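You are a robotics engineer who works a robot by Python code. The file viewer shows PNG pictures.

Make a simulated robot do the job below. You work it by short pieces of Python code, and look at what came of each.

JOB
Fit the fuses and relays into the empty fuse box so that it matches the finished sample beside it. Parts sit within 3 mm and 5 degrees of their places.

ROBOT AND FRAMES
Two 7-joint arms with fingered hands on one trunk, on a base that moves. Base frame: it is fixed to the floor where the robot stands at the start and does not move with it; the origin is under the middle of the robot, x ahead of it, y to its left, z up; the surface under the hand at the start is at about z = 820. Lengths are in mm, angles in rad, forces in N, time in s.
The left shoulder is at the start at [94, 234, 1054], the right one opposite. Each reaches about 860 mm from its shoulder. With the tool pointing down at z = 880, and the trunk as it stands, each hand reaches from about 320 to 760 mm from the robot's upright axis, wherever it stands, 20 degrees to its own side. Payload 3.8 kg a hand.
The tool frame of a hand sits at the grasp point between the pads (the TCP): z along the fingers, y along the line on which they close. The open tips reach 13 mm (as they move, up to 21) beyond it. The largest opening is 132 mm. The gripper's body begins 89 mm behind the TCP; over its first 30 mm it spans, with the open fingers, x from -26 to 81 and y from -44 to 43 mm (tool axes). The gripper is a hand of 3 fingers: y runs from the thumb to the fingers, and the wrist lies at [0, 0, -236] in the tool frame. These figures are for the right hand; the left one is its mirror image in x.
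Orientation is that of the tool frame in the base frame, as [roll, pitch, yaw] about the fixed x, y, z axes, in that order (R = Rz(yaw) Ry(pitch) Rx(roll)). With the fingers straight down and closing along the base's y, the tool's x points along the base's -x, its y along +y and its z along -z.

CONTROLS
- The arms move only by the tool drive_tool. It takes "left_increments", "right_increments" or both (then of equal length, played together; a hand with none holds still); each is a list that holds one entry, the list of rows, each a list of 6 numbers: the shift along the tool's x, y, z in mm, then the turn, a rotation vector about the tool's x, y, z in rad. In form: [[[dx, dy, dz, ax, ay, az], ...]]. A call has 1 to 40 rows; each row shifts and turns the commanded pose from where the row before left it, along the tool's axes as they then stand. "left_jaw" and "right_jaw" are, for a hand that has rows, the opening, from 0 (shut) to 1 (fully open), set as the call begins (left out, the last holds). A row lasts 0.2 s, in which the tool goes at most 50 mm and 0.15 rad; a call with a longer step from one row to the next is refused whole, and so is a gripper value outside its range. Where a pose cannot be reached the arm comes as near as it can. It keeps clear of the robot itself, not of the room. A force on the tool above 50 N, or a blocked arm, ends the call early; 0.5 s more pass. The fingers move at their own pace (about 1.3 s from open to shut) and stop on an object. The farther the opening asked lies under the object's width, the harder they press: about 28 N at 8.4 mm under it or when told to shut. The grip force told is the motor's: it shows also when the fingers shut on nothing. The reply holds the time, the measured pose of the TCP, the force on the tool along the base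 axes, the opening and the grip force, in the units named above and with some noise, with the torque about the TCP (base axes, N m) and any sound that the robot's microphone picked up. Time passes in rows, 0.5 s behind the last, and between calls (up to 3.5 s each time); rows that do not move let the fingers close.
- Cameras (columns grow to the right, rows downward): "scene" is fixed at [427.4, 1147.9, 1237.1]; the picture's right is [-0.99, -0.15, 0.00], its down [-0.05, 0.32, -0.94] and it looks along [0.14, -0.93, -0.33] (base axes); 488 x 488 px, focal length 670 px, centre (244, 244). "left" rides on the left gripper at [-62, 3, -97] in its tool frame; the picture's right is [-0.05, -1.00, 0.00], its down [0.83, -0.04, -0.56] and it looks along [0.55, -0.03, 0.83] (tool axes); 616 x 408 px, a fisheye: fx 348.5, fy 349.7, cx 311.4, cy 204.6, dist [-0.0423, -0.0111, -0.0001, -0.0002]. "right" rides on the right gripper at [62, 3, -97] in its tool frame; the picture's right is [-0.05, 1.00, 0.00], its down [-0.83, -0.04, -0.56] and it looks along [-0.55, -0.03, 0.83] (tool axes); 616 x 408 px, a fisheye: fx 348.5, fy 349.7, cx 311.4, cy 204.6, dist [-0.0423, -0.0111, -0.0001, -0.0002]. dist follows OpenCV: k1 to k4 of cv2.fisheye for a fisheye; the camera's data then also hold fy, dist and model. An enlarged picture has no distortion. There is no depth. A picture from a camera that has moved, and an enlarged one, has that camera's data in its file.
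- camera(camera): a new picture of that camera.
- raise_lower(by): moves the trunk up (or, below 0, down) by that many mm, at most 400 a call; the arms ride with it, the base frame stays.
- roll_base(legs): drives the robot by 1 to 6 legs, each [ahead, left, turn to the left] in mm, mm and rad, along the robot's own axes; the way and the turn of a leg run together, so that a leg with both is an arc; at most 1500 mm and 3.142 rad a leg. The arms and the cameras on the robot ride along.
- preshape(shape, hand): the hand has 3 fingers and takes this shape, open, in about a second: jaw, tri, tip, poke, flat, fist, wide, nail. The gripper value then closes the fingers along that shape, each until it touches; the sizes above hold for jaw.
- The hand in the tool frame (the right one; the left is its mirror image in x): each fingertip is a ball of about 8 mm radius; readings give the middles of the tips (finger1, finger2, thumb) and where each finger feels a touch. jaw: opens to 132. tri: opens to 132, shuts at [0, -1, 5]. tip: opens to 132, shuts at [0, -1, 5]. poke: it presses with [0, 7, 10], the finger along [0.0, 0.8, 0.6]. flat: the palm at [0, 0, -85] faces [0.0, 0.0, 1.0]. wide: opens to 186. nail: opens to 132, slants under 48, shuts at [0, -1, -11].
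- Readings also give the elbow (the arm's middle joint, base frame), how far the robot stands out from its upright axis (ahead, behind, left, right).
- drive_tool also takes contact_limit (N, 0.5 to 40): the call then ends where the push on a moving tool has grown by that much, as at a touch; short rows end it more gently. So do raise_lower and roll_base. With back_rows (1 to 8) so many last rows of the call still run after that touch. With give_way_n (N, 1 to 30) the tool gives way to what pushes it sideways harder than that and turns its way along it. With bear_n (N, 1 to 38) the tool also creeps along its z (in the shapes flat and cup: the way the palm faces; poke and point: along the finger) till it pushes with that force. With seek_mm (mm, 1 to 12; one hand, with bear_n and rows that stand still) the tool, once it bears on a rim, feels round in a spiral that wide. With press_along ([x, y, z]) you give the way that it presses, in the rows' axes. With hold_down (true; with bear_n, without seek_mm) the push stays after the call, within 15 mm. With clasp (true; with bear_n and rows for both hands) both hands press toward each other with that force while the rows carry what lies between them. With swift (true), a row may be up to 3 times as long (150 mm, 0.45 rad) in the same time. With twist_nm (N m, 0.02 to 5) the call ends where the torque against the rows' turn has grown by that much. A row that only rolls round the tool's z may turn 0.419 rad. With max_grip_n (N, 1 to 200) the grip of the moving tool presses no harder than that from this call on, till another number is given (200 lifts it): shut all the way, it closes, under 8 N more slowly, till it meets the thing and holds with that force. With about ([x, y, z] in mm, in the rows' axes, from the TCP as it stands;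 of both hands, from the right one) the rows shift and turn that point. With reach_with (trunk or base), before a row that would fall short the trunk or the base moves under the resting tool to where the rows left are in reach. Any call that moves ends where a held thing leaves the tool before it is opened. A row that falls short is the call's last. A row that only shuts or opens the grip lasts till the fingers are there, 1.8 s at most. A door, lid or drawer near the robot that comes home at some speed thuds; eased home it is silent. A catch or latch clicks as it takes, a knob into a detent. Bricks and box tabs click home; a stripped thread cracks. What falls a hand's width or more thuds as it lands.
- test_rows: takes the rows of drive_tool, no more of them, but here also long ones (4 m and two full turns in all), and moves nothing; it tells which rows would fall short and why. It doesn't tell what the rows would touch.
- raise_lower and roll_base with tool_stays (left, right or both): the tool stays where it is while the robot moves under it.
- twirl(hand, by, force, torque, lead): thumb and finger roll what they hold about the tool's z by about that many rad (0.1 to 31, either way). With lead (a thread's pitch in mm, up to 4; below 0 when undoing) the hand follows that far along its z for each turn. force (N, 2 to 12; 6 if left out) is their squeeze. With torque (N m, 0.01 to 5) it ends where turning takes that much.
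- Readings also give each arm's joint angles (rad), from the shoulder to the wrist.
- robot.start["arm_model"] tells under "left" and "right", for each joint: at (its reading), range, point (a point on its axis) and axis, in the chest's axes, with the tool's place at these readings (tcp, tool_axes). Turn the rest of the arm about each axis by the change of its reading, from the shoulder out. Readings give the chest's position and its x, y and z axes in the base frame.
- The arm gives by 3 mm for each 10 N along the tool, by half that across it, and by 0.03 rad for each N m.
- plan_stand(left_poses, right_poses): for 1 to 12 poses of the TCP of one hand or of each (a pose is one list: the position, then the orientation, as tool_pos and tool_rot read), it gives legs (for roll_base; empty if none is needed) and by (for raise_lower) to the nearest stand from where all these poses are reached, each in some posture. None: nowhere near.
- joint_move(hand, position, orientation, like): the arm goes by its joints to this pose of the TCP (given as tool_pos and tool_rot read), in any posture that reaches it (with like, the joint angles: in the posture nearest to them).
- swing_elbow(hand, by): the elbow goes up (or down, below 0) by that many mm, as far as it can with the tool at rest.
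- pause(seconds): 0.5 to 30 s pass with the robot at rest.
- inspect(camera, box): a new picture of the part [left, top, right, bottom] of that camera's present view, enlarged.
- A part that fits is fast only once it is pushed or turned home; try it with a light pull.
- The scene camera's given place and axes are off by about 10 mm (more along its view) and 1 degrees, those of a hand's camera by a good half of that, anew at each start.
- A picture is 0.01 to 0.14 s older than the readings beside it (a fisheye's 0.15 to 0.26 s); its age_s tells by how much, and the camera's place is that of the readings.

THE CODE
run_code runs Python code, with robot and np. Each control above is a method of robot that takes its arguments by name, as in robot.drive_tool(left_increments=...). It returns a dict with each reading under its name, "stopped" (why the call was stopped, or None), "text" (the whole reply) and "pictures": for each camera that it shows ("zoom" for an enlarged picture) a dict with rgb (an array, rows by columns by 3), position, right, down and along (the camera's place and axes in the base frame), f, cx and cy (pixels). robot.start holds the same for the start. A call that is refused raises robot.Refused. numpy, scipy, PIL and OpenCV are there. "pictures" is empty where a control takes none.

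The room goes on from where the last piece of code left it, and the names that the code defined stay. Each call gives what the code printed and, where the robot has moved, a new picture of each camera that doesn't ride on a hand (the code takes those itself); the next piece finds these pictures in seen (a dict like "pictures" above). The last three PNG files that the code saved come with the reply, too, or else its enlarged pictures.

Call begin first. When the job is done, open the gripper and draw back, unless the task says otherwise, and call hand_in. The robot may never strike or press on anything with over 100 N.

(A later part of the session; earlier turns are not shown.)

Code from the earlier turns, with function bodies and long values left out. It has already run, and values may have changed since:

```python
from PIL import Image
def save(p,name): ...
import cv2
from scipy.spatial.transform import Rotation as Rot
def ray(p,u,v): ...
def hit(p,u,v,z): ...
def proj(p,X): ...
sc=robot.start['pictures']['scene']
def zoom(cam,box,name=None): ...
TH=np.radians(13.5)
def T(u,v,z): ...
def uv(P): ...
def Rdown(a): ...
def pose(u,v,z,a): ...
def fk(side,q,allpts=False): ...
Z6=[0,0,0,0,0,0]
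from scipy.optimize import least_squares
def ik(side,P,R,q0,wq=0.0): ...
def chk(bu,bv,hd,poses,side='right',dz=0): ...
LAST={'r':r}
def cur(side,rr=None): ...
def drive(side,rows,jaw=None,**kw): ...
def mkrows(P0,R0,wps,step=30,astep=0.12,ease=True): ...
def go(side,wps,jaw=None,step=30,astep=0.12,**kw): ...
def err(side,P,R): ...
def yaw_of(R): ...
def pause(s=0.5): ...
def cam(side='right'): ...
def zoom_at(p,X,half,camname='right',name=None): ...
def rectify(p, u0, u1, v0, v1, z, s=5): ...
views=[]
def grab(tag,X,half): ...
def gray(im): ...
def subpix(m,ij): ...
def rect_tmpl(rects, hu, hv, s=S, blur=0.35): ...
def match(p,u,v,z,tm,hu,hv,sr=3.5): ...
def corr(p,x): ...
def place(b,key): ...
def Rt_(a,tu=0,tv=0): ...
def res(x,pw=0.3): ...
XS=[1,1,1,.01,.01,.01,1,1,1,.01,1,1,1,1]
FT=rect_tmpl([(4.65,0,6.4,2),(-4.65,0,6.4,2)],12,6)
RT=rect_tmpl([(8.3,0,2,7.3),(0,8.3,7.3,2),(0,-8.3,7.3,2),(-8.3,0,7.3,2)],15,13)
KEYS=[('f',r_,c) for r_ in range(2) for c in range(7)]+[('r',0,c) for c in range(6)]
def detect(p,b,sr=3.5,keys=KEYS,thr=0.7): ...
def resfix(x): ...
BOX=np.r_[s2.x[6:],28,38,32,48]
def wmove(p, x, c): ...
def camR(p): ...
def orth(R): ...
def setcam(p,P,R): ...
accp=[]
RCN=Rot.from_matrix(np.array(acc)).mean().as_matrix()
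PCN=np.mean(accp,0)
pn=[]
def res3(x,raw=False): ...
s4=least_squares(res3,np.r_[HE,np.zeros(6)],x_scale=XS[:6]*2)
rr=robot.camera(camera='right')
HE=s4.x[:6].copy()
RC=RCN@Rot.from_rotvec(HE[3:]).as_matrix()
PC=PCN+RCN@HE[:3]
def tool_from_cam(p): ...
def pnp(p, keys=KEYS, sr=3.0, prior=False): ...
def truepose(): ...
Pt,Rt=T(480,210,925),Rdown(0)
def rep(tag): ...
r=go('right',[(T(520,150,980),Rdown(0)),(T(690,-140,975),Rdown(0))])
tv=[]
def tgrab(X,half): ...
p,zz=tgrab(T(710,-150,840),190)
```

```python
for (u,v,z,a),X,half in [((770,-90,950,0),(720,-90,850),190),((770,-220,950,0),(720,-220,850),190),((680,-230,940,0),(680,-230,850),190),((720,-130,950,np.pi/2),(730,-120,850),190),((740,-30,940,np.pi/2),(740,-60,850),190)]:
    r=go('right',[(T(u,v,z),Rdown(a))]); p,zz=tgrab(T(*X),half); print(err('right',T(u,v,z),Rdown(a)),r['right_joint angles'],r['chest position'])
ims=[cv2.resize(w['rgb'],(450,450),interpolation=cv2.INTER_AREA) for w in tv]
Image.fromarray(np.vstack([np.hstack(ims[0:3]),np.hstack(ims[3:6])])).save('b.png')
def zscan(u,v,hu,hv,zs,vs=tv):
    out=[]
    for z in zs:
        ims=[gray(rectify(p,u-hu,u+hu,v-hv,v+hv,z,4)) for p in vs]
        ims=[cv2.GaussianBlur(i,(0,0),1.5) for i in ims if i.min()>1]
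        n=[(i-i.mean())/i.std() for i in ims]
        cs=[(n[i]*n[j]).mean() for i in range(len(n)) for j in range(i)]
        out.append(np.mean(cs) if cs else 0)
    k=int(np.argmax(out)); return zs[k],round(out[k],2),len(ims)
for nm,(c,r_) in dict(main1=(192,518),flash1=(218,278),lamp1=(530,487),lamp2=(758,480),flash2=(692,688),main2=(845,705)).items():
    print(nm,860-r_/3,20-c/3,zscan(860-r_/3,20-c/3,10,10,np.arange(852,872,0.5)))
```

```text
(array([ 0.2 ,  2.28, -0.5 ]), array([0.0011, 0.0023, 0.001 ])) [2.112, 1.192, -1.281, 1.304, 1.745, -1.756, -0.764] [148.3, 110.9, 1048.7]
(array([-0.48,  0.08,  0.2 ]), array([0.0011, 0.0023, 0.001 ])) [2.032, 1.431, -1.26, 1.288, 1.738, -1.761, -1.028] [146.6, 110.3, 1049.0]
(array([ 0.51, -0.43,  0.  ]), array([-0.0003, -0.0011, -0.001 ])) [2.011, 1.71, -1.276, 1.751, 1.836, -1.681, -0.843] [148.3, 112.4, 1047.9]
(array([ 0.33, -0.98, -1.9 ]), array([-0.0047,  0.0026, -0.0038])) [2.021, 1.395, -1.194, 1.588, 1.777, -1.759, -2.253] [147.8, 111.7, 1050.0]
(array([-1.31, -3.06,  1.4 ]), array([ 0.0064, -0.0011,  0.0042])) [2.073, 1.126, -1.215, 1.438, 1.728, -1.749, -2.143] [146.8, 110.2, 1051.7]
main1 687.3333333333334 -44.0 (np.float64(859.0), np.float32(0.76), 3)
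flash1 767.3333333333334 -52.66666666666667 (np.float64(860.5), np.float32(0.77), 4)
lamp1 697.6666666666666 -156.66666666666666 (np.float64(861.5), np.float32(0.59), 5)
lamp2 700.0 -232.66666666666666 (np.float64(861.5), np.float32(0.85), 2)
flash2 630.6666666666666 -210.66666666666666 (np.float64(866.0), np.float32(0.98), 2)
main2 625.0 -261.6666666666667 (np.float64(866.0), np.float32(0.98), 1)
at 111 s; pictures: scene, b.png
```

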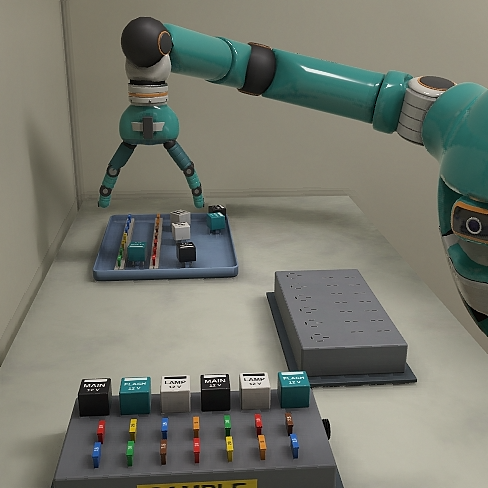

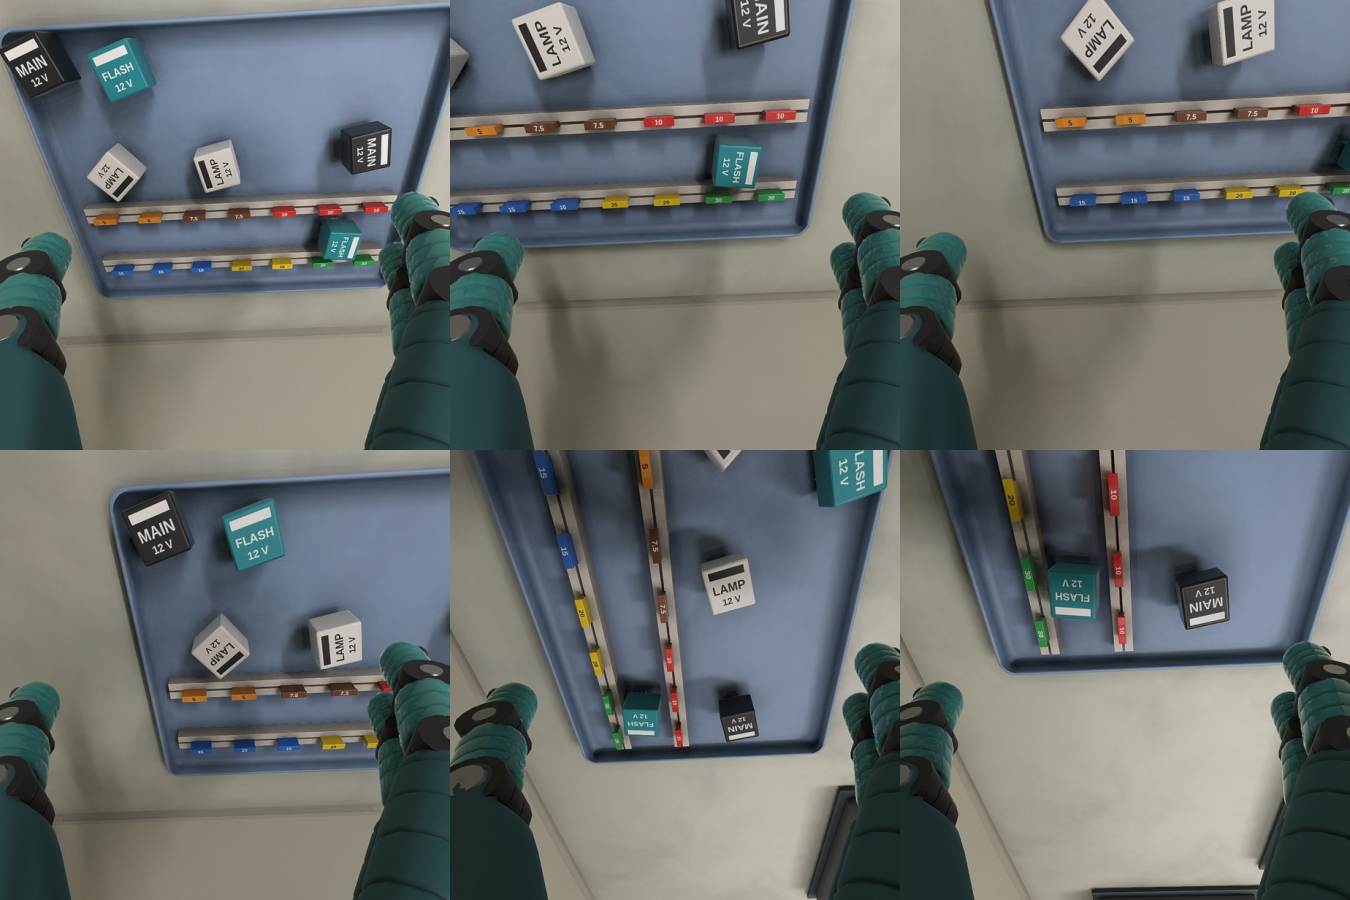

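```python
REL=dict(main1=(687,-46),flash1=(767,-53),lamp1=(697,-157),lamp2=(700,-233),flash2=(630,-210),main2=(625,-262))
rows=[]
for nm,(u,v) in REL.items():
    ims=[rectify(p,u-22,u+22,v-22,v+22,861,5) for p in tv]
    for im in ims: im[110,:]=[255,0,0]; im[:,110]=[255,0,0]
    rows.append(np.hstack(ims))
Image.fromarray(np.vstack(rows)).save('a.png')
for nm,(u,v) in dict(red=(742,-100),brown=(742,-140),yel=(797,-100),blue=(797,-180),org=(742,-220)).items():
    print(nm,zscan(u,v,8,16,np.arange(834,856,0.5)))
Image.fromarray(np.vstack([rectify(p,730,810,-280,-10,845,4) for p in (tv[0],tv[1],tv[2],tv[4])])).save('b.png')
```

```text
red (np.float64(834.0), np.float32(0.6), 5)
brown (np.float64(837.0), np.float32(0.6), 5)
yel (np.float64(835.5), np.float32(0.37), 6)
blue (np.float64(837.5), np.float32(0.58), 5)
org (np.float64(838.5), np.float32(0.64), 3)
at 111 s; pictures: a.png, b.png
```

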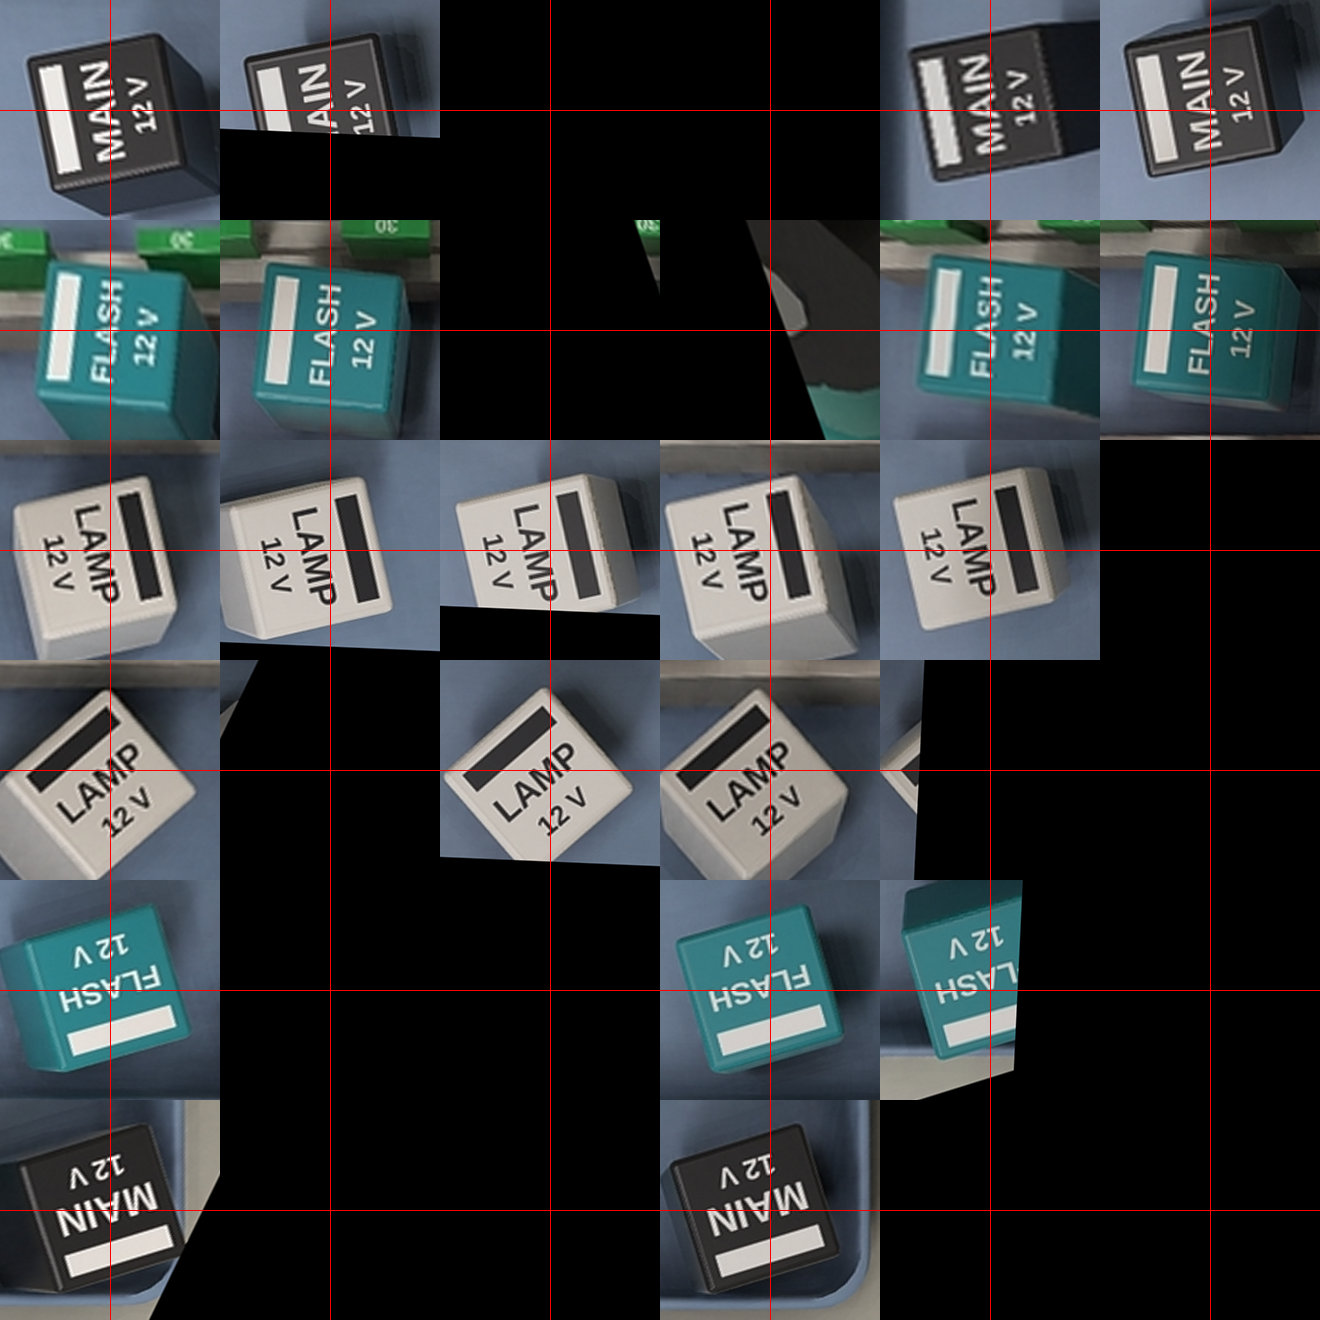

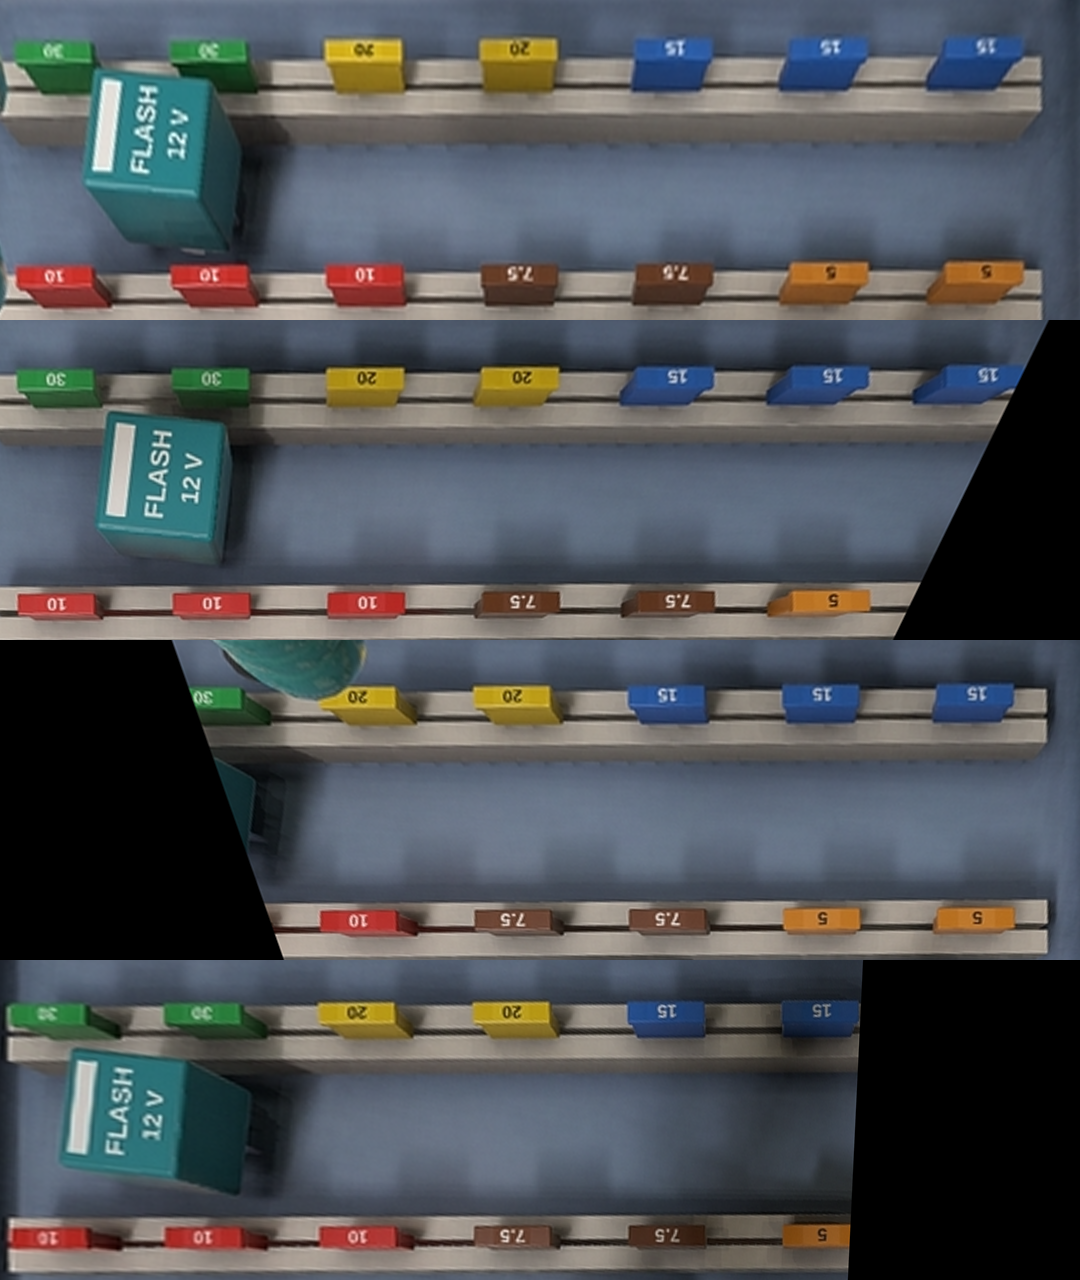

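```python
D=np.radians
def zoomt(X,half,name=None,P=None):
    # zoom of right camera around world point X
    Pn,Rn=cur('right'); ref=setcam(views[0]['full'],Pn+Rn@PC,Rn@RC)
    return corr(zoom_at(ref,X,half,'right',name),HE)
def toolview(p):
    return setcam(p,PC,RC)   # picture expressed in tool frame
def drawpts(im,p,X,col=(255,0,0),rad=None):
    for x,q in zip(np.atleast_2d(X),proj(p,X)):
        rr=2 if rad is None else rad*p['f']/((x-p['position'])@p['along'])
        cv2.circle(im,(int(q[0]*16),int(q[1]*16)),int(rr*16),col,1,cv2.LINE_AA,4)
def drawsegs(im,p,segs,col=(255,0,0)):
    for a,b in segs:
        q=proj(p,[a,b]); cv2.line(im,tuple(int(x*16) for x in q[0]),tuple(int(x*16) for x in q[1]),col,1,cv2.LINE_AA,4)
def boxsegs(P,R,lo,hi):
    c=[P+R@np.array([x,y,z]) for x in(lo[0],hi[0]) for y in(lo[1],hi[1]) for z in(lo[2],hi[2])]
    return [(c[i],c[j]) for i in range(8) for j in range(i) if bin(i^j).count('1')==1]
def Rz(a): return Rot.from_euler('z',TH+a).as_matrix()
r=go('right',[(T(767,-52,930),Rdown(D(-6.5))),(T(767,-52,895),Rdown(D(-6.5)),10)],jaw=48/132); pause(1)
z=zoomt(T(767,-52,875),150); im=z['rgb'].copy()
drawpts(im,toolview(z),np.array(LAST['r']['right_fingertips']),rad=8)
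drawsegs(im,z,boxsegs(T(767,-52,861.5),Rz(D(83.5)),(-14,-14,-25),(14,14,0)))
Image.fromarray(im).save('a.png'); print(LAST['r']['right_fingertips'],uv(tool_from_cam(z)[0]))
z1=zoomt(T(767,-52,855),55,'b.png')
```

```text
[[12.3, 32.2, 4.8], [-12.5, 32.5, 5.1], [-0.7, -33.4, 3.8]] [768.46870022 -48.45544385 894.34375994]
at 116 s; pictures: scene, a.png, b.png
```

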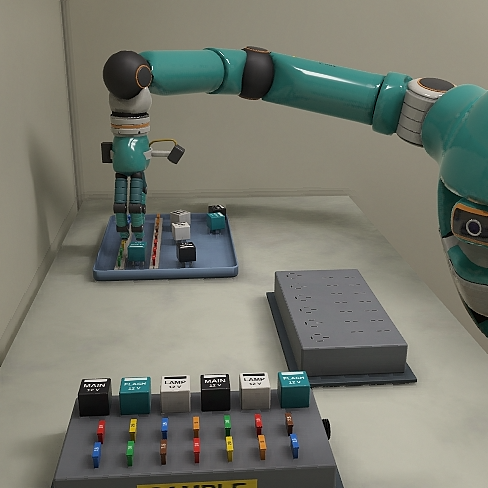

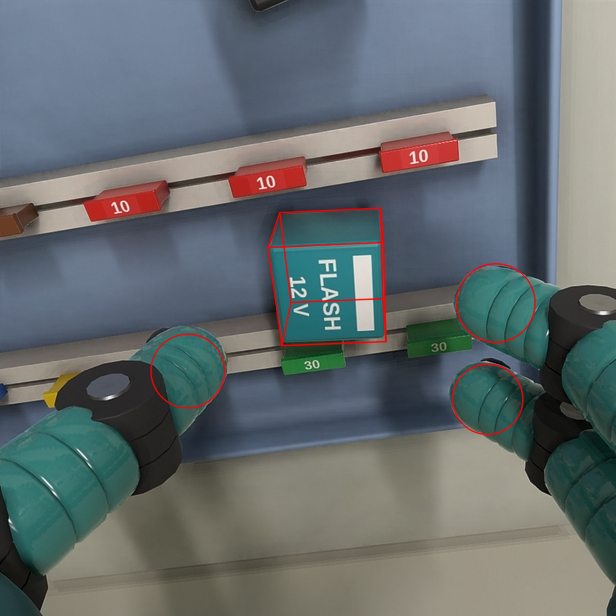

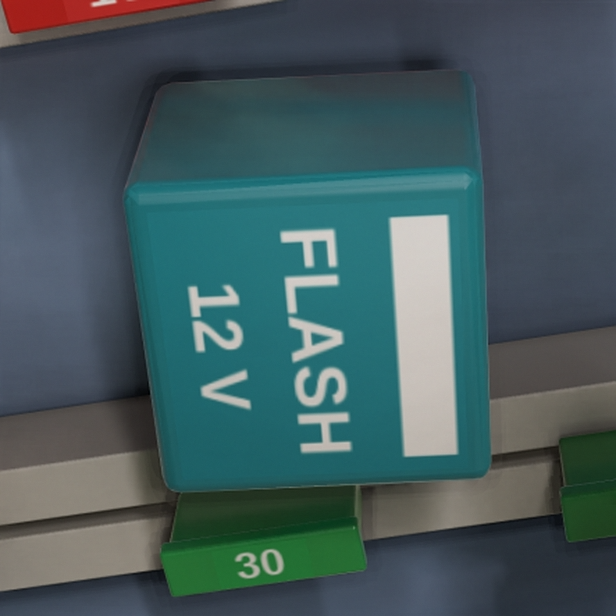

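```python
from scipy.ndimage import map_coordinates
def edge_search(img,q,n,k,step=0.5):
    ts=np.arange(-k,k+1e-6,step); pts=q[:,None,:]+ts[None,:,None]*n[:,None,:]
    prof=np.stack([map_coordinates(img[...,c],[pts[...,1],pts[...,0]],order=1,mode='nearest') for c in range(3)],-1)
    g=np.linalg.norm(prof[:,2:]-prof[:,:-2],axis=-1); j=g.argmax(1); jj=np.clip(j,1,g.shape[1]-2); I=np.arange(len(j))
    den=g[I,jj-1]-2*g[I,jj]+g[I,jj+1]; d=np.where(den<-1e-6,0.5*(g[I,jj-1]-g[I,jj+1])/np.minimum(den,-1e-6),0)
    return ts[1:-1][jj]+np.clip(d,-1,1)*step,g[I,j]*(j==jj)
def edgefit(pics,model,x0,xs,ks=(8,4,2),prior=None,gmin=6):
    # model(x,p) -> points (N,3), tangents (N,3)
    x=np.array(x0,float); imgs=[cv2.GaussianBlur(p['rgb'].astype(np.float32),(0,0),0.8) for p in pics]
    for k in ks:
        data=[]
        for p,img in zip(pics,imgs):
            X,Tn=model(x,p); q=proj(p,X); t=proj(p,X+0.1*Tn)-q; t/=np.linalg.norm(t,axis=1)[:,None]; n=np.stack([-t[:,1],t[:,0]],1)
            d,g=edge_search(img,q,n,k); ok=(g>gmin)&(q.min(1)>3)&(q[:,0]<img.shape[1]-3)&(q[:,1]<img.shape[0]-3)
            data.append((q+d[:,None]*n,n,ok))
        def f(x):
            o=[((proj(p,model(x,p)[0])-e)*n).sum(1)[ok] for p,(e,n,ok) in zip(pics,data)]
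            if prior is not None: o.append(prior(x))
            return np.concatenate(o)
        s=least_squares(f,x,x_scale=xs,loss='cauchy',f_scale=0.7); x=s.x
    return x,s,data
def seg(a,b,n): 
    a=np.array(a,float);b=np.array(b,float); t=np.linspace(0.06,0.94,n)[:,None]
    return a+t*(b-a),np.tile((b-a)/np.linalg.norm(b-a),(n,1))
def sil_edges(cl,lo,hi):
    out=[]
    for ax in range(3):
        o=[i for i in range(3) if i!=ax]
        for s0 in(0,1):
            for s1 in(0,1):
                a=np.array(lo,float); a[o[0]]=(lo,hi)[s0][o[0]]; a[o[1]]=(lo,hi)[s1][o[1]]
                v0=(cl[o[0]]-a[o[0]])*(2*s0-1)>0; v1=(cl[o[1]]-a[o[1]])*(2*s1-1)>0
                if v0!=v1: out.append((ax,o,s0,s1))
    return out
def rbox_pts(cl,lo,hi,r,edges,n=20):
    lo=np.array(lo,float)+r; hi=np.array(hi,float)-r; Xs=[];Ts=[]
    for ax,o,s0,s1 in edges:
        a=lo.copy(); a[o[0]]=(lo,hi)[s0][o[0]]; a[o[1]]=(lo,hi)[s1][o[1]]; b=a.copy(); b[ax]=hi[ax]
        X,Tn=seg(a,b,n); m=np.cross(Tn[0],a-cl); m/=np.linalg.norm(m)
        outw=np.zeros(3); outw[o[0]]=2*s0-1; outw[o[1]]=2*s1-1
        if m@outw<0:m=-m
        Xs.append(X+r*m);Ts.append(Tn)
    return np.vstack(Xs),np.vstack(Ts)
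def relay_pts(P,R,p,dims,edges):
    W,H,r,b0,b1,bl=dims; cl=R.T@(p['position']-P)
    X,Tn=rbox_pts(cl,(-W/2,-W/2,-H),(W/2,W/2,0),r,edges); Xs=[X];Ts=[Tn]
    for a,b,n in [((b0,-bl,0),(b0,bl,0),20),((b1,-bl,0),(b1,bl,0),20),((b0,bl,0),(b1,bl,0),8),((b0,-bl,0),(b1,-bl,0),8)]:
        X,Tn=seg(a,b,n); Xs.append(X);Ts.append(Tn)
    return np.vstack(Xs)@R.T+P,np.vstack(Ts)@R.T
ed=sil_edges(Rz(D(83.5)).T@(z1['position']-T(767,-52,861.5)),(-14,-14,-25),(14,14,0))
def m1(x,p): return relay_pts(T(*x[:3]),Rz(x[3]),p,[28,*x[4:9]],ed)
x,s,data=edgefit([z1],m1,[767,-52,861.5,D(83.5),25,1.3,6.7,11.5,11],[1,1,1,.05,1,1,1,1,1],ks=(12,6,3,2))
print(x.round(3),np.degrees(x[3]),np.median(abs(s.fun)),len(s.fun))
im=z1['rgb'].copy(); drawpts(im,z1,m1(x,z1)[0]); Image.fromarray(im).save('a.png')
```

```text
[766.873 -52.1   861.398   1.46   25.086   1.527   6.673  11.184  10.688] 83.67846670149447 0.18101593899438614 169
at 116 s; pictures: a.png
```

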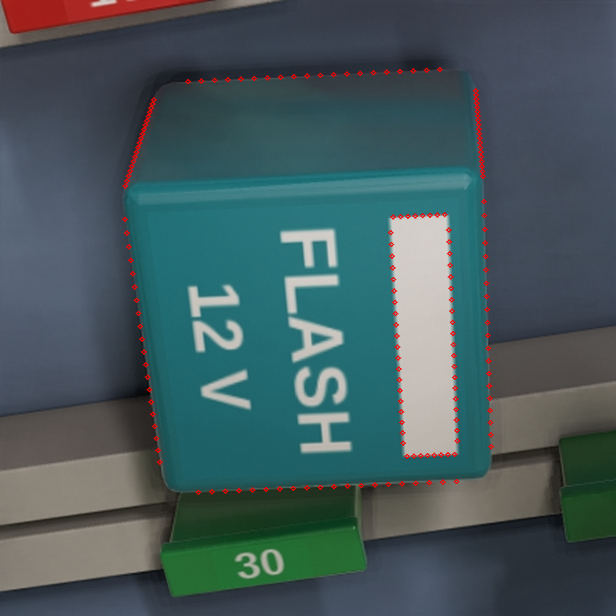

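```python
RD=[28,25,1.5,6.67,11.18,10.69]
def rel(dP,dRw=None,n=None,step=10,hold=1,**kw):
    P0,R0=cur('right'); R1=R0 if dRw is None else Rot.from_rotvec(dRw).as_matrix()@R0
    rows=mkrows(P0,R0,[(P0+np.array(dP),R1)],step=step)
    return drive('right',rows+[Z6]*hold,**kw)
def locate_relay(u,v,psi,z=861.4,ks=(24,12,6,3,2),half=55):
    p=zoomt(T(u,v,z-8),half)
    ed=sil_edges(Rz(psi).T@(p['position']-T(u,v,z)),(-14,-14,-25),(14,14,0))
    m=lambda x,p: relay_pts(T(*x[:3]),Rz(x[3]),p,RD,ed)
    x,s,_=edgefit([p],m,[u,v,z,psi],[1,1,1,.05],ks=ks)
    im=p['rgb'].copy(); drawpts(im,p,m(x,p)[0],rad=0.1)
    return x,p,im,np.median(abs(s.fun))
GX,GY=np.meshgrid(np.arange(-12,12.01,0.15),np.arange(-12,12.01,0.15),indexing='ij')
GP=np.stack([GX.ravel(),GY.ravel(),0*GX.ravel()],1)
def sample(img,q): return map_coordinates(img,[q[:,1],q[:,0]],order=1,mode='nearest')
def make_tmpl(p,P,R): return sample(gray(p['rgb']),proj(p,GP@R.T+P)).reshape(GX.shape)
def fit_label(p,tm,P0,R0,sig=(8,4,2,1)):
    g=gray(p['rgb']); x=np.zeros(6)
    for sg in sig:
        t=cv2.GaussianBlur(tm,(0,0),sg); t=t-cv2.GaussianBlur(tm,(0,0),14); t=t/t.std()
        def f(x):
            R=R0@Rot.from_rotvec(x[3:]).as_matrix(); a=sample(g,proj(p,GP@R.T+P0+x[:3])).reshape(GX.shape)
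            a=cv2.GaussianBlur(a,(0,0),sg)-cv2.GaussianBlur(a,(0,0),14); return (a/a.std()-t)[::2,::2].ravel()
        def jac(x):
            f0=f(x); h=[.03,.03,.03,.002,.002,.002]; return np.stack([(f(x+np.eye(6)[i]*h[i])-f(x-np.eye(6)[i]*h[i]))/2/h[i] for i in range(6)],1)
        s=least_squares(f,x,jac=jac,x_scale=[1,1,1,.05,.05,.05],loss='soft_l1',f_scale=0.3,max_nfev=15); x=s.x
    return P0+x[:3],R0@Rot.from_rotvec(x[3:]).as_matrix(),np.sqrt((s.fun**2).mean())
TM={'FLASH':make_tmpl(z1,T(*x[:3]),Rz(x[3]))}
def rv(R): return Rot.from_matrix(R).as_rotvec()
def servo_relay(x,a_off,dz,tol=0.7,nmax=4):
    for i in range(nmax):
        x,p,im,q=locate_relay(x[0],x[1],x[3],x[2]); P,R=tool_from_cam(p)
        Rg=Rdown(x[3]+a_off); Pg=T(x[0],x[1],x[2]+dz)+Rg@np.array([0,0.5,0])
        e=Pg-P; er=rv(Rg@R.T); print(' relay',x[:3].round(2),np.degrees(x[3]).round(1),round(q,2),'err',uv(e).round(2),er.round(3))
        if np.linalg.norm(e[:2])<tol and abs(e[2])<1.5 and np.linalg.norm(er)<0.012: break
        rel(e,er,step=6,hold=2)
    return x,p,im
x,p,im=servo_relay(x[:4],-np.pi/2,20,tol=1.2)
x,p,im=servo_relay(x,-np.pi/2,-3.5)
Image.fromarray(im).save('a.png'); print(LAST['r']['right_ft_force'])
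```

```text
relay [766.9  -52.13 861.25] 83.7 0.2 err [ -1.51  -3.18 -13.09] [ 0.005 -0.001  0.005]
 relay [765.67 -52.74 860.69] 83.6 0.23 err [ 1.72  0.97 -1.35] [ 0.001  0.008 -0.004]
 relay [765.71 -51.15 860.99] 83.5 0.27 err [-0.83  1.14  0.23] [-0.001 -0.008  0.003]
 relay [765.33 -52.52 860.37] 83.6 0.16 err [-0.   -0.92  0.54] [-0.002  0.001 -0.003]
 relay [765.37 -52.55 860.23] 83.6 0.21 err [  0.04  -0.95 -23.11] [-0.002  0.001 -0.004]
 relay [765.43 -51.16 860.01] 83.7 0.13 err [-0.18  0.29  0.2 ] [-0.002 -0.001  0.007]
[-0.5, -0.3, 0.2]
at 120 s; pictures: scene, a.png
```

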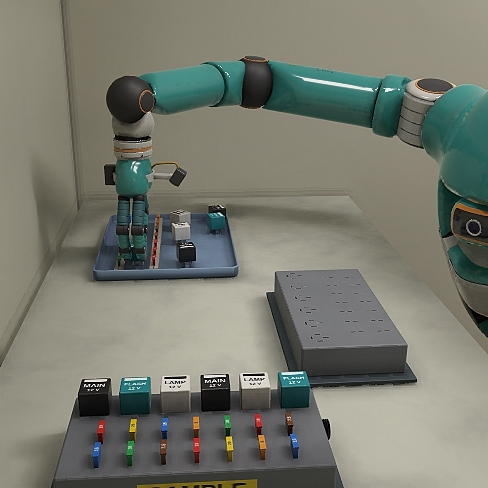

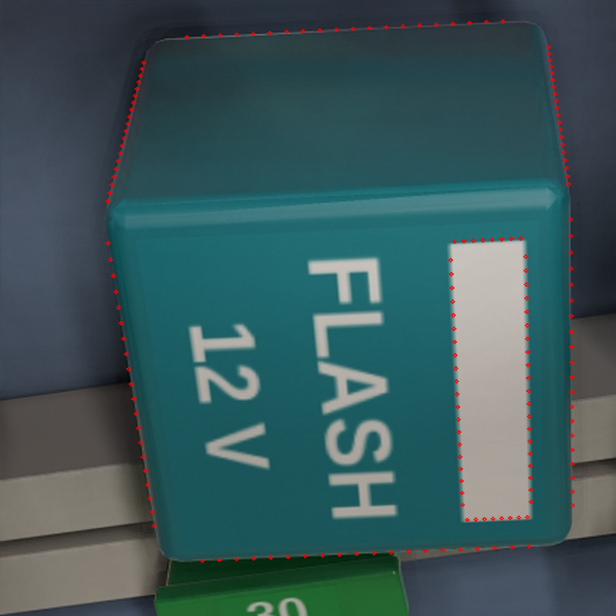

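```python
def show(rr,keys=('right_grip_width','right_grasp_force','right_fingertips','right_ft_force','right_mean force','right_wrist_torque')):
    print({k.replace('right_',''):rr.get(k) for k in keys}, [l for l in rr['text'].split('\n') if 'touch' in l or 'sound' in l or 'hear' in l or 'click' in l])
def relay_in_hand(P0,R0,kind):
    p=toolview(zoomt(cur('right')[0]+[0,0,-3],62))
    P,R,e=fit_label(p,TM[kind],P0,R0)
    ed=sil_edges(R.T@(p['position']-P),(-14,-14,-25),(14,14,0))
    im=p['rgb'].copy(); drawpts(im,p,relay_pts(P,R,p,RD,ed)[0],rad=0.1)
    return P,R,e,im
Pt_,Rt_0=tool_from_cam(p); Ph0=Rt_0.T@(T(*x[:3])-Pt_); Rh0=Rt_0.T@Rz(x[3])
Ph,Rh,e,im0=relay_in_hand(Ph0,Rh0,'FLASH'); print('before',Ph0.round(2),Ph.round(2),(rv(Rh@Rh0.T)*1000).round(1),e)
r=drive('right',[Z6]*3,jaw=32/132); show(r)
r=drive('right',[Z6]*3,jaw=0,max_grip_n=25); show(r); print(r['text'])
Ph,Rh,e,im1=relay_in_hand(Ph0,Rh0,'FLASH'); print('closed',Ph.round(2),(rv(Rh@Rh0.T)*1000).round(1),e)
r=rel([0,0,50],step=8); show(r)
Ph,Rh,e,im2=relay_in_hand(Ph,Rh,'FLASH'); print('lifted',Ph.round(2),(rv(Rh@Rh0.T)*1000).round(1),e)
Image.fromarray(np.hstack([im1,im2])).save('a.png')
zoom_at(sc,cur('right')[0]-[0,0,10],41,'scene','b.png');
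```

```text
before [ 0.21 -0.23 -3.7 ] [ 0.13 -0.28 -3.7 ] [-1.5  0.5  0. ] 0.04241203
{'grip_width': 33.1, 'grasp_force': 0.1, 'fingertips': [[12.6, 24.7, 5.3], [-11.6, 23.8, 5.4], [0.4, -25.1, 3.9]], 'ft_force': [-0.5, 0.3, 0.1], 'mean force': [-0.22, -0.02, -0.03], 'wrist_torque': [-0.06, 0.0, -0.02]} []
{'grip_width': 25.7, 'grasp_force': 24.7, 'fingertips': [[11.8, 20.1, 5.4], [-12.4, 20.1, 5.3], [0.4, -19.1, 3.1]], 'ft_force': [0.7, 0.0, 0.4], 'mean force': [0.21, 0.0, -0.03], 'wrist_torque': [0.01, 0.0, 0.01]} ['right_touch: [[11.9, 14.8, 4.1], [-11.3, 14.7, 3.3], [-0.4, -13.2, 3.0]]']
time: 122.4
left_tool_pos: [220.4, 660.6, 1030.5]
left_tool_rot: [3.141, 0.002, -2.707]
left_ft_force: [0.6, 0.3, -0.1]
left_mean force: [0.13, -0.01, 0.25]
left_wrist_torque: [-0.01, -0.02, 0.01]
left_grip_width: 131.4
left_grasp_force: 0.2
left_shape: jaw
left_fingertips: [[-12.0, 74.3, 4.2], [11.9, 74.4, 4.6], [-0.6, -75.4, 3.5]]
left_joint angles: [1.738, 2.194, -0.864, 1.916, -1.063, 1.834, -1.246]
left_elbow: [-56.9, 603.6, 1174.9]
right_tool_pos: [756.4, 130.4, 858.2]
right_tool_rot: [3.14, 0.0, -3.024]
right_ft_force: [0.7, 0.0, 0.4]
right_mean force: [0.21, 0.0, -0.03]
right_wrist_torque: [0.01, 0.0, 0.01]
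right_grip_width: 25.7
right_grasp_force: 24.7
right_shape: jaw
right_fingertips: [[11.8, 20.1, 5.4], [-12.4, 20.1, 5.3], [0.4, -19.1, 3.1]]
right_touch: [[11.9, 14.8, 4.1], [-11.3, 14.7, 3.3], [-0.4, -13.2, 3.0]]
right_joint angles: [2.012, 1.127, -1.381, 1.382, 1.714, -1.546, -0.553]
right_elbow: [605.5, -128.1, 1095.4]
right joints allow a turn about the tool's z of: [3.491, -2.443]
trunk travel left (down, up): [-350.0, 132.0]
robot x, y, heading: [104.8, 91.1, 0.433]
stands out: [659.0, 280.0, 606.0, 482.0]
chest position: [147.0, 111.3, 1049.4]
chest axes: [[0.7933, 0.3669, -0.4859], [-0.4198, 0.9076, 0.0], [0.441, 0.204, 0.874]]
closed [ 0.12  1.06 -4.28] [38.3  2.   5.8] 0.045590416
{'grip_width': 25.4, 'grasp_force': 25.2, 'fingertips': [[11.8, 20.1, 5.4], [-12.4, 20.1, 5.3], [0.4, -19.1, 3.1]], 'ft_force': [0.6, 0.0, 0.5], 'mean force': None, 'wrist_torque': [0.03, 0.0, 0.01]} ['right_touch: [[12.6, 15.6, 4.5], [-12.6, 15.6, 4.6], [-0.2, -12.9, 3.6]]']
lifted [ 0.11  1.03 -4.21] [42.4  2.6  5.9] 0.04751465
at 124 s; pictures: scene, a.png, b.png
```

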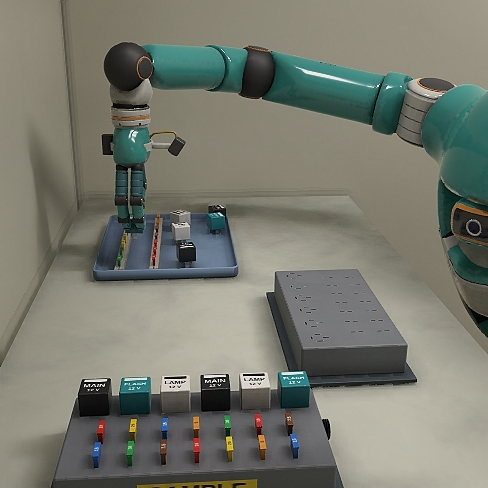

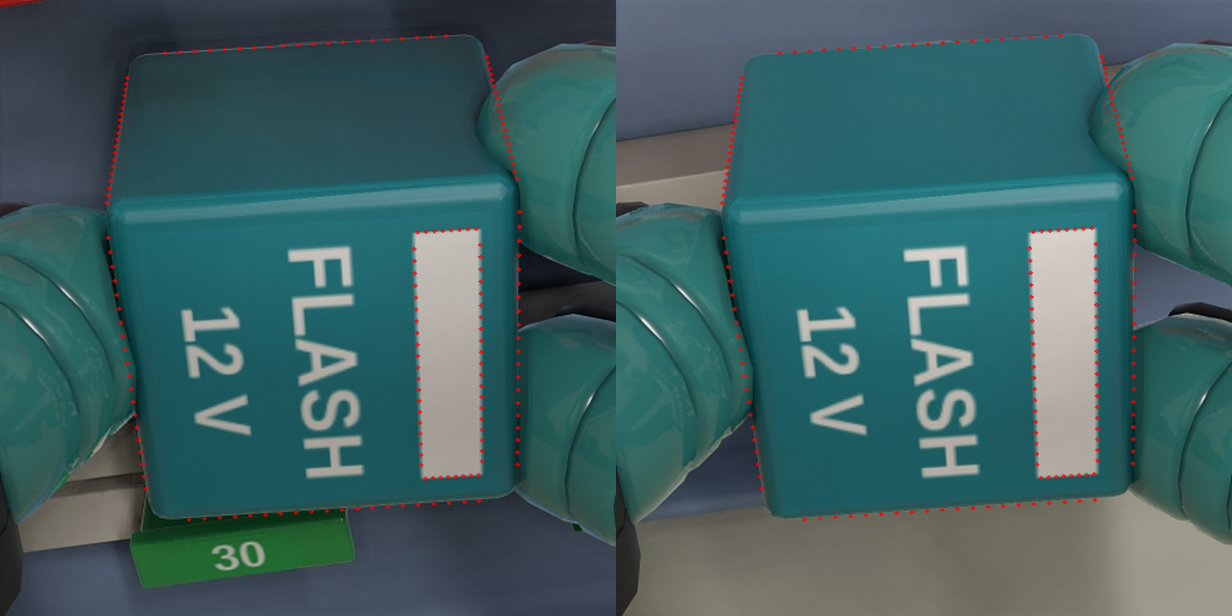

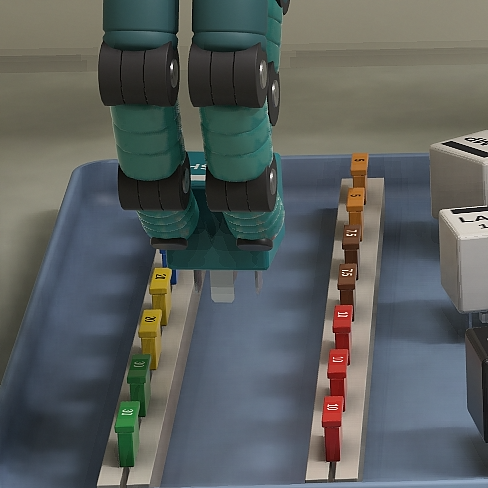

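```python
ZT=BOX[2]
def tool_for(Pobj,Robj,Ph,Rh):
    R=Robj@Rh.T; return Pobj-R@Ph,R
def rtarget(c,h): return place(BOX,('r',0,c))+[0,0,h],Rz(BOX[3])
Pg,Rg=tool_for(*rtarget(5,25+11.5+12),Ph,Rh); print(uv(Pg),np.degrees(yaw_of(Rg)))
P0,R0=cur('right')
r=go('right',[(P0+[0,0,35],R0),(Pg+[0,0,30],Rg),(Pg,Rg,8)]); pause(1); show(r)
# scene camera calibration on the box
zs=zoom('scene',[262,250,392,380],'b.png')
zr=corr(zoom('right',[110,0,510,400],'a.png'),HE)
q=pnp(zr); print(q['n'],q['rms'],q['dx'].round(4))
Ph,Rh,e,im2=relay_in_hand(Ph,Rh,'FLASH'); print('inhand',Ph.round(2),(rv(Rh@Rh0.T)*1000).round(1),e)
Image.fromarray(rectify(zs,410,580,80,360,ZT,3)).save('c.png')
```

```text
[533.16405557 115.8174004  911.6979507 ] -89.79193759411892
{'grip_width': 25.4, 'grasp_force': 25.2, 'fingertips': [[11.8, 20.1, 5.4], [-12.4, 20.1, 5.3], [0.4, -19.1, 3.1]], 'ft_force': [-0.3, -0.5, -0.3], 'mean force': None, 'wrist_torque': [0.02, -0.01, 0.0]} ['right_touch: [[12.6, 15.2, 3.7], [-11.9, 14.5, 3.5], [-0.4, -12.7, 2.4]]']
6 0.033069902865510224 [-1.4210e-01 -1.4774e+00 -4.9630e-01 -4.0000e-04  1.0000e-04 -3.0000e-04]
inhand [ 0.12  0.79 -4.21] [33.7  3.6  5.5] 0.11775326
at 129 s; pictures: scene, b.png, a.png, c.png
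```

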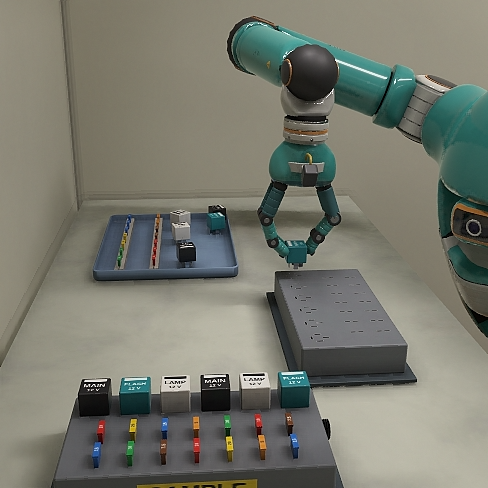

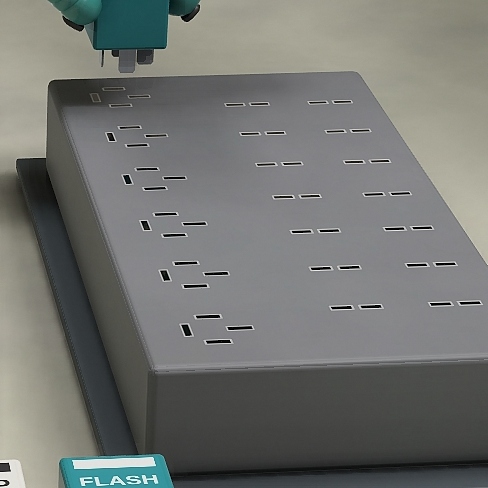

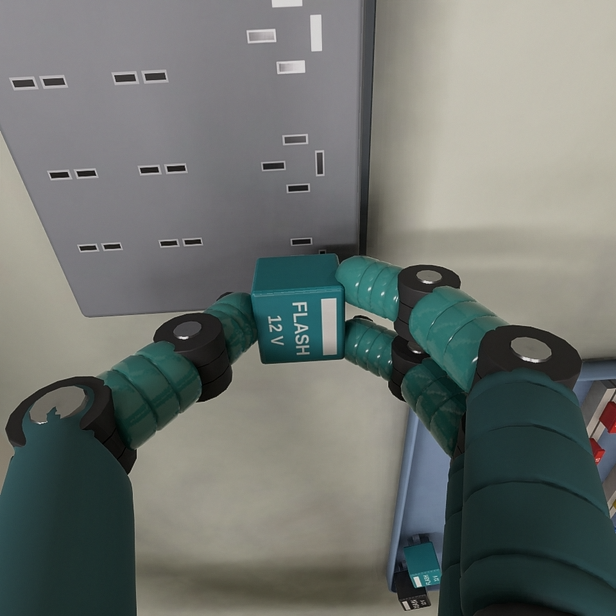

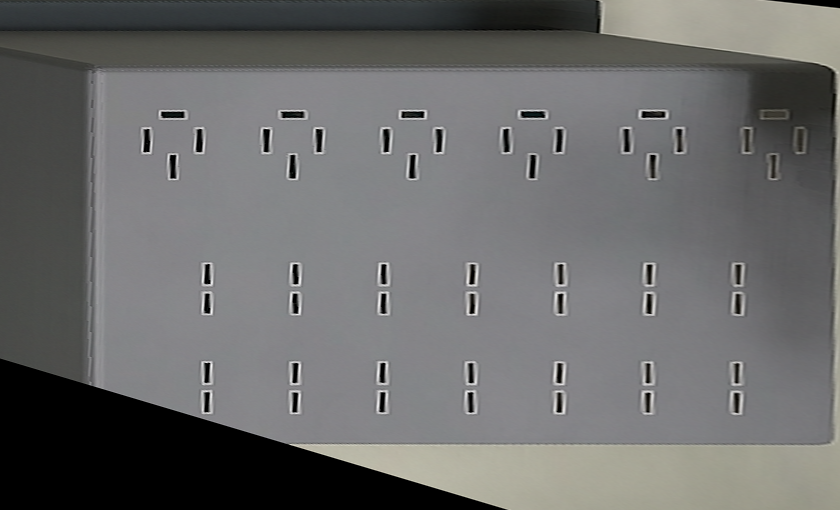

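```python
ob=[]
for key in KEYS:
    X=uv(place(BOX,key))
    if key[0]=='f': gu,gv=483.7-33*key[1],291-29.45*key[2]
    else: gu,gv=533.3,302.3-40*key[2]
    tm,hu,hv=(FT,12,6) if key[0]=='f' else (RT,15,13)
    u,v,s_=match(zs,gu,gv,ZT,tm,hu,hv,2.5)
    if s_>0.55: ob.append((key,proj(zs,T(u,v,ZT))[0]))
f=lambda x:np.concatenate([proj(corr(zs,x),place(BOX,k))[0]-px for k,px in ob]+[x[:3]/30])
s=least_squares(f,np.zeros(6),x_scale=XS[:6]); SE=s.x; print(len(ob),SE.round(4),np.sqrt((s.fun**2).mean()))
def zoom_s(X,half=41,name=None): return corr(zoom_at(corr(sc,SE),X,half,'scene',name),SE)
def pinsegs(P,R,L=11.5,o=8.3):
    sg=[]
    for (cx,cy,hx,hy) in [(o,0,.4,3.15),(0,o,3.15,.4),(0,-o,3.15,.4),(-o,0,3.15,.4)]:
        sg+=boxsegs(P,R,(cx-hx,cy-hy,-25-L),(cx+hx,cy+hy,-25))
    return sg
Pn,Rn=tool_from_cam(q); Pw=Pn+Rn@Ph; Rw=Rn@Rh
print(uv(Pw)-uv(rtarget(5,0)[0]),uv(rv(Rw@Rz(BOX[3]).T)))
z=zoom_s(Pw-[0,0,25]); K=2
def upscale(p,K):
    q=dict(p); q['rgb']=cv2.resize(p['rgb'],None,fx=K,fy=K,interpolation=cv2.INTER_CUBIC); q['f']=p['f']*K; q['cx']=(p['cx']+.5)*K-.5; q['cy']=(p['cy']+.5)*K-.5
    if 'fy' in q: q['fy']=p['fy']*K
    return q
z=upscale(z,3); im=z['rgb'].copy(); drawsegs(im,z,boxsegs(Pw,Rw,(-14,-14,-25),(14,14,0))+pinsegs(Pw,Rw))
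Image.fromarray(np.hstack([im[400:1100,450:1000],z['rgb'][400:1100,450:1000]])).save('a.png'); Image.fromarray(im2).save('b.png')
zz=pnp(zr); zc=zoomt(place(BOX,('r',0,4)),55); zc=setcam(zc,zz['position'],camR(zz)); X=uv(place(BOX,('r',0,4)))
im=rectify(zc,X[0]-16,X[0]+16,X[1]-16,X[1]+16,ZT,20); im[320,:]=[255,0,0]; im[:,320]=[255,0,0]; Image.fromarray(im).save('c.png')
```

```text
19 [ 2.18330e+00 -8.35100e-01  2.30026e+01 -7.60000e-03  8.00000e-04
 -4.70000e-03] 0.20104924663012955
[-1.95011328  0.08056763 49.62714055] [ 0.00085992 -0.00606416  0.00225687]
at 129 s; pictures: a.png, b.png, c.png
```

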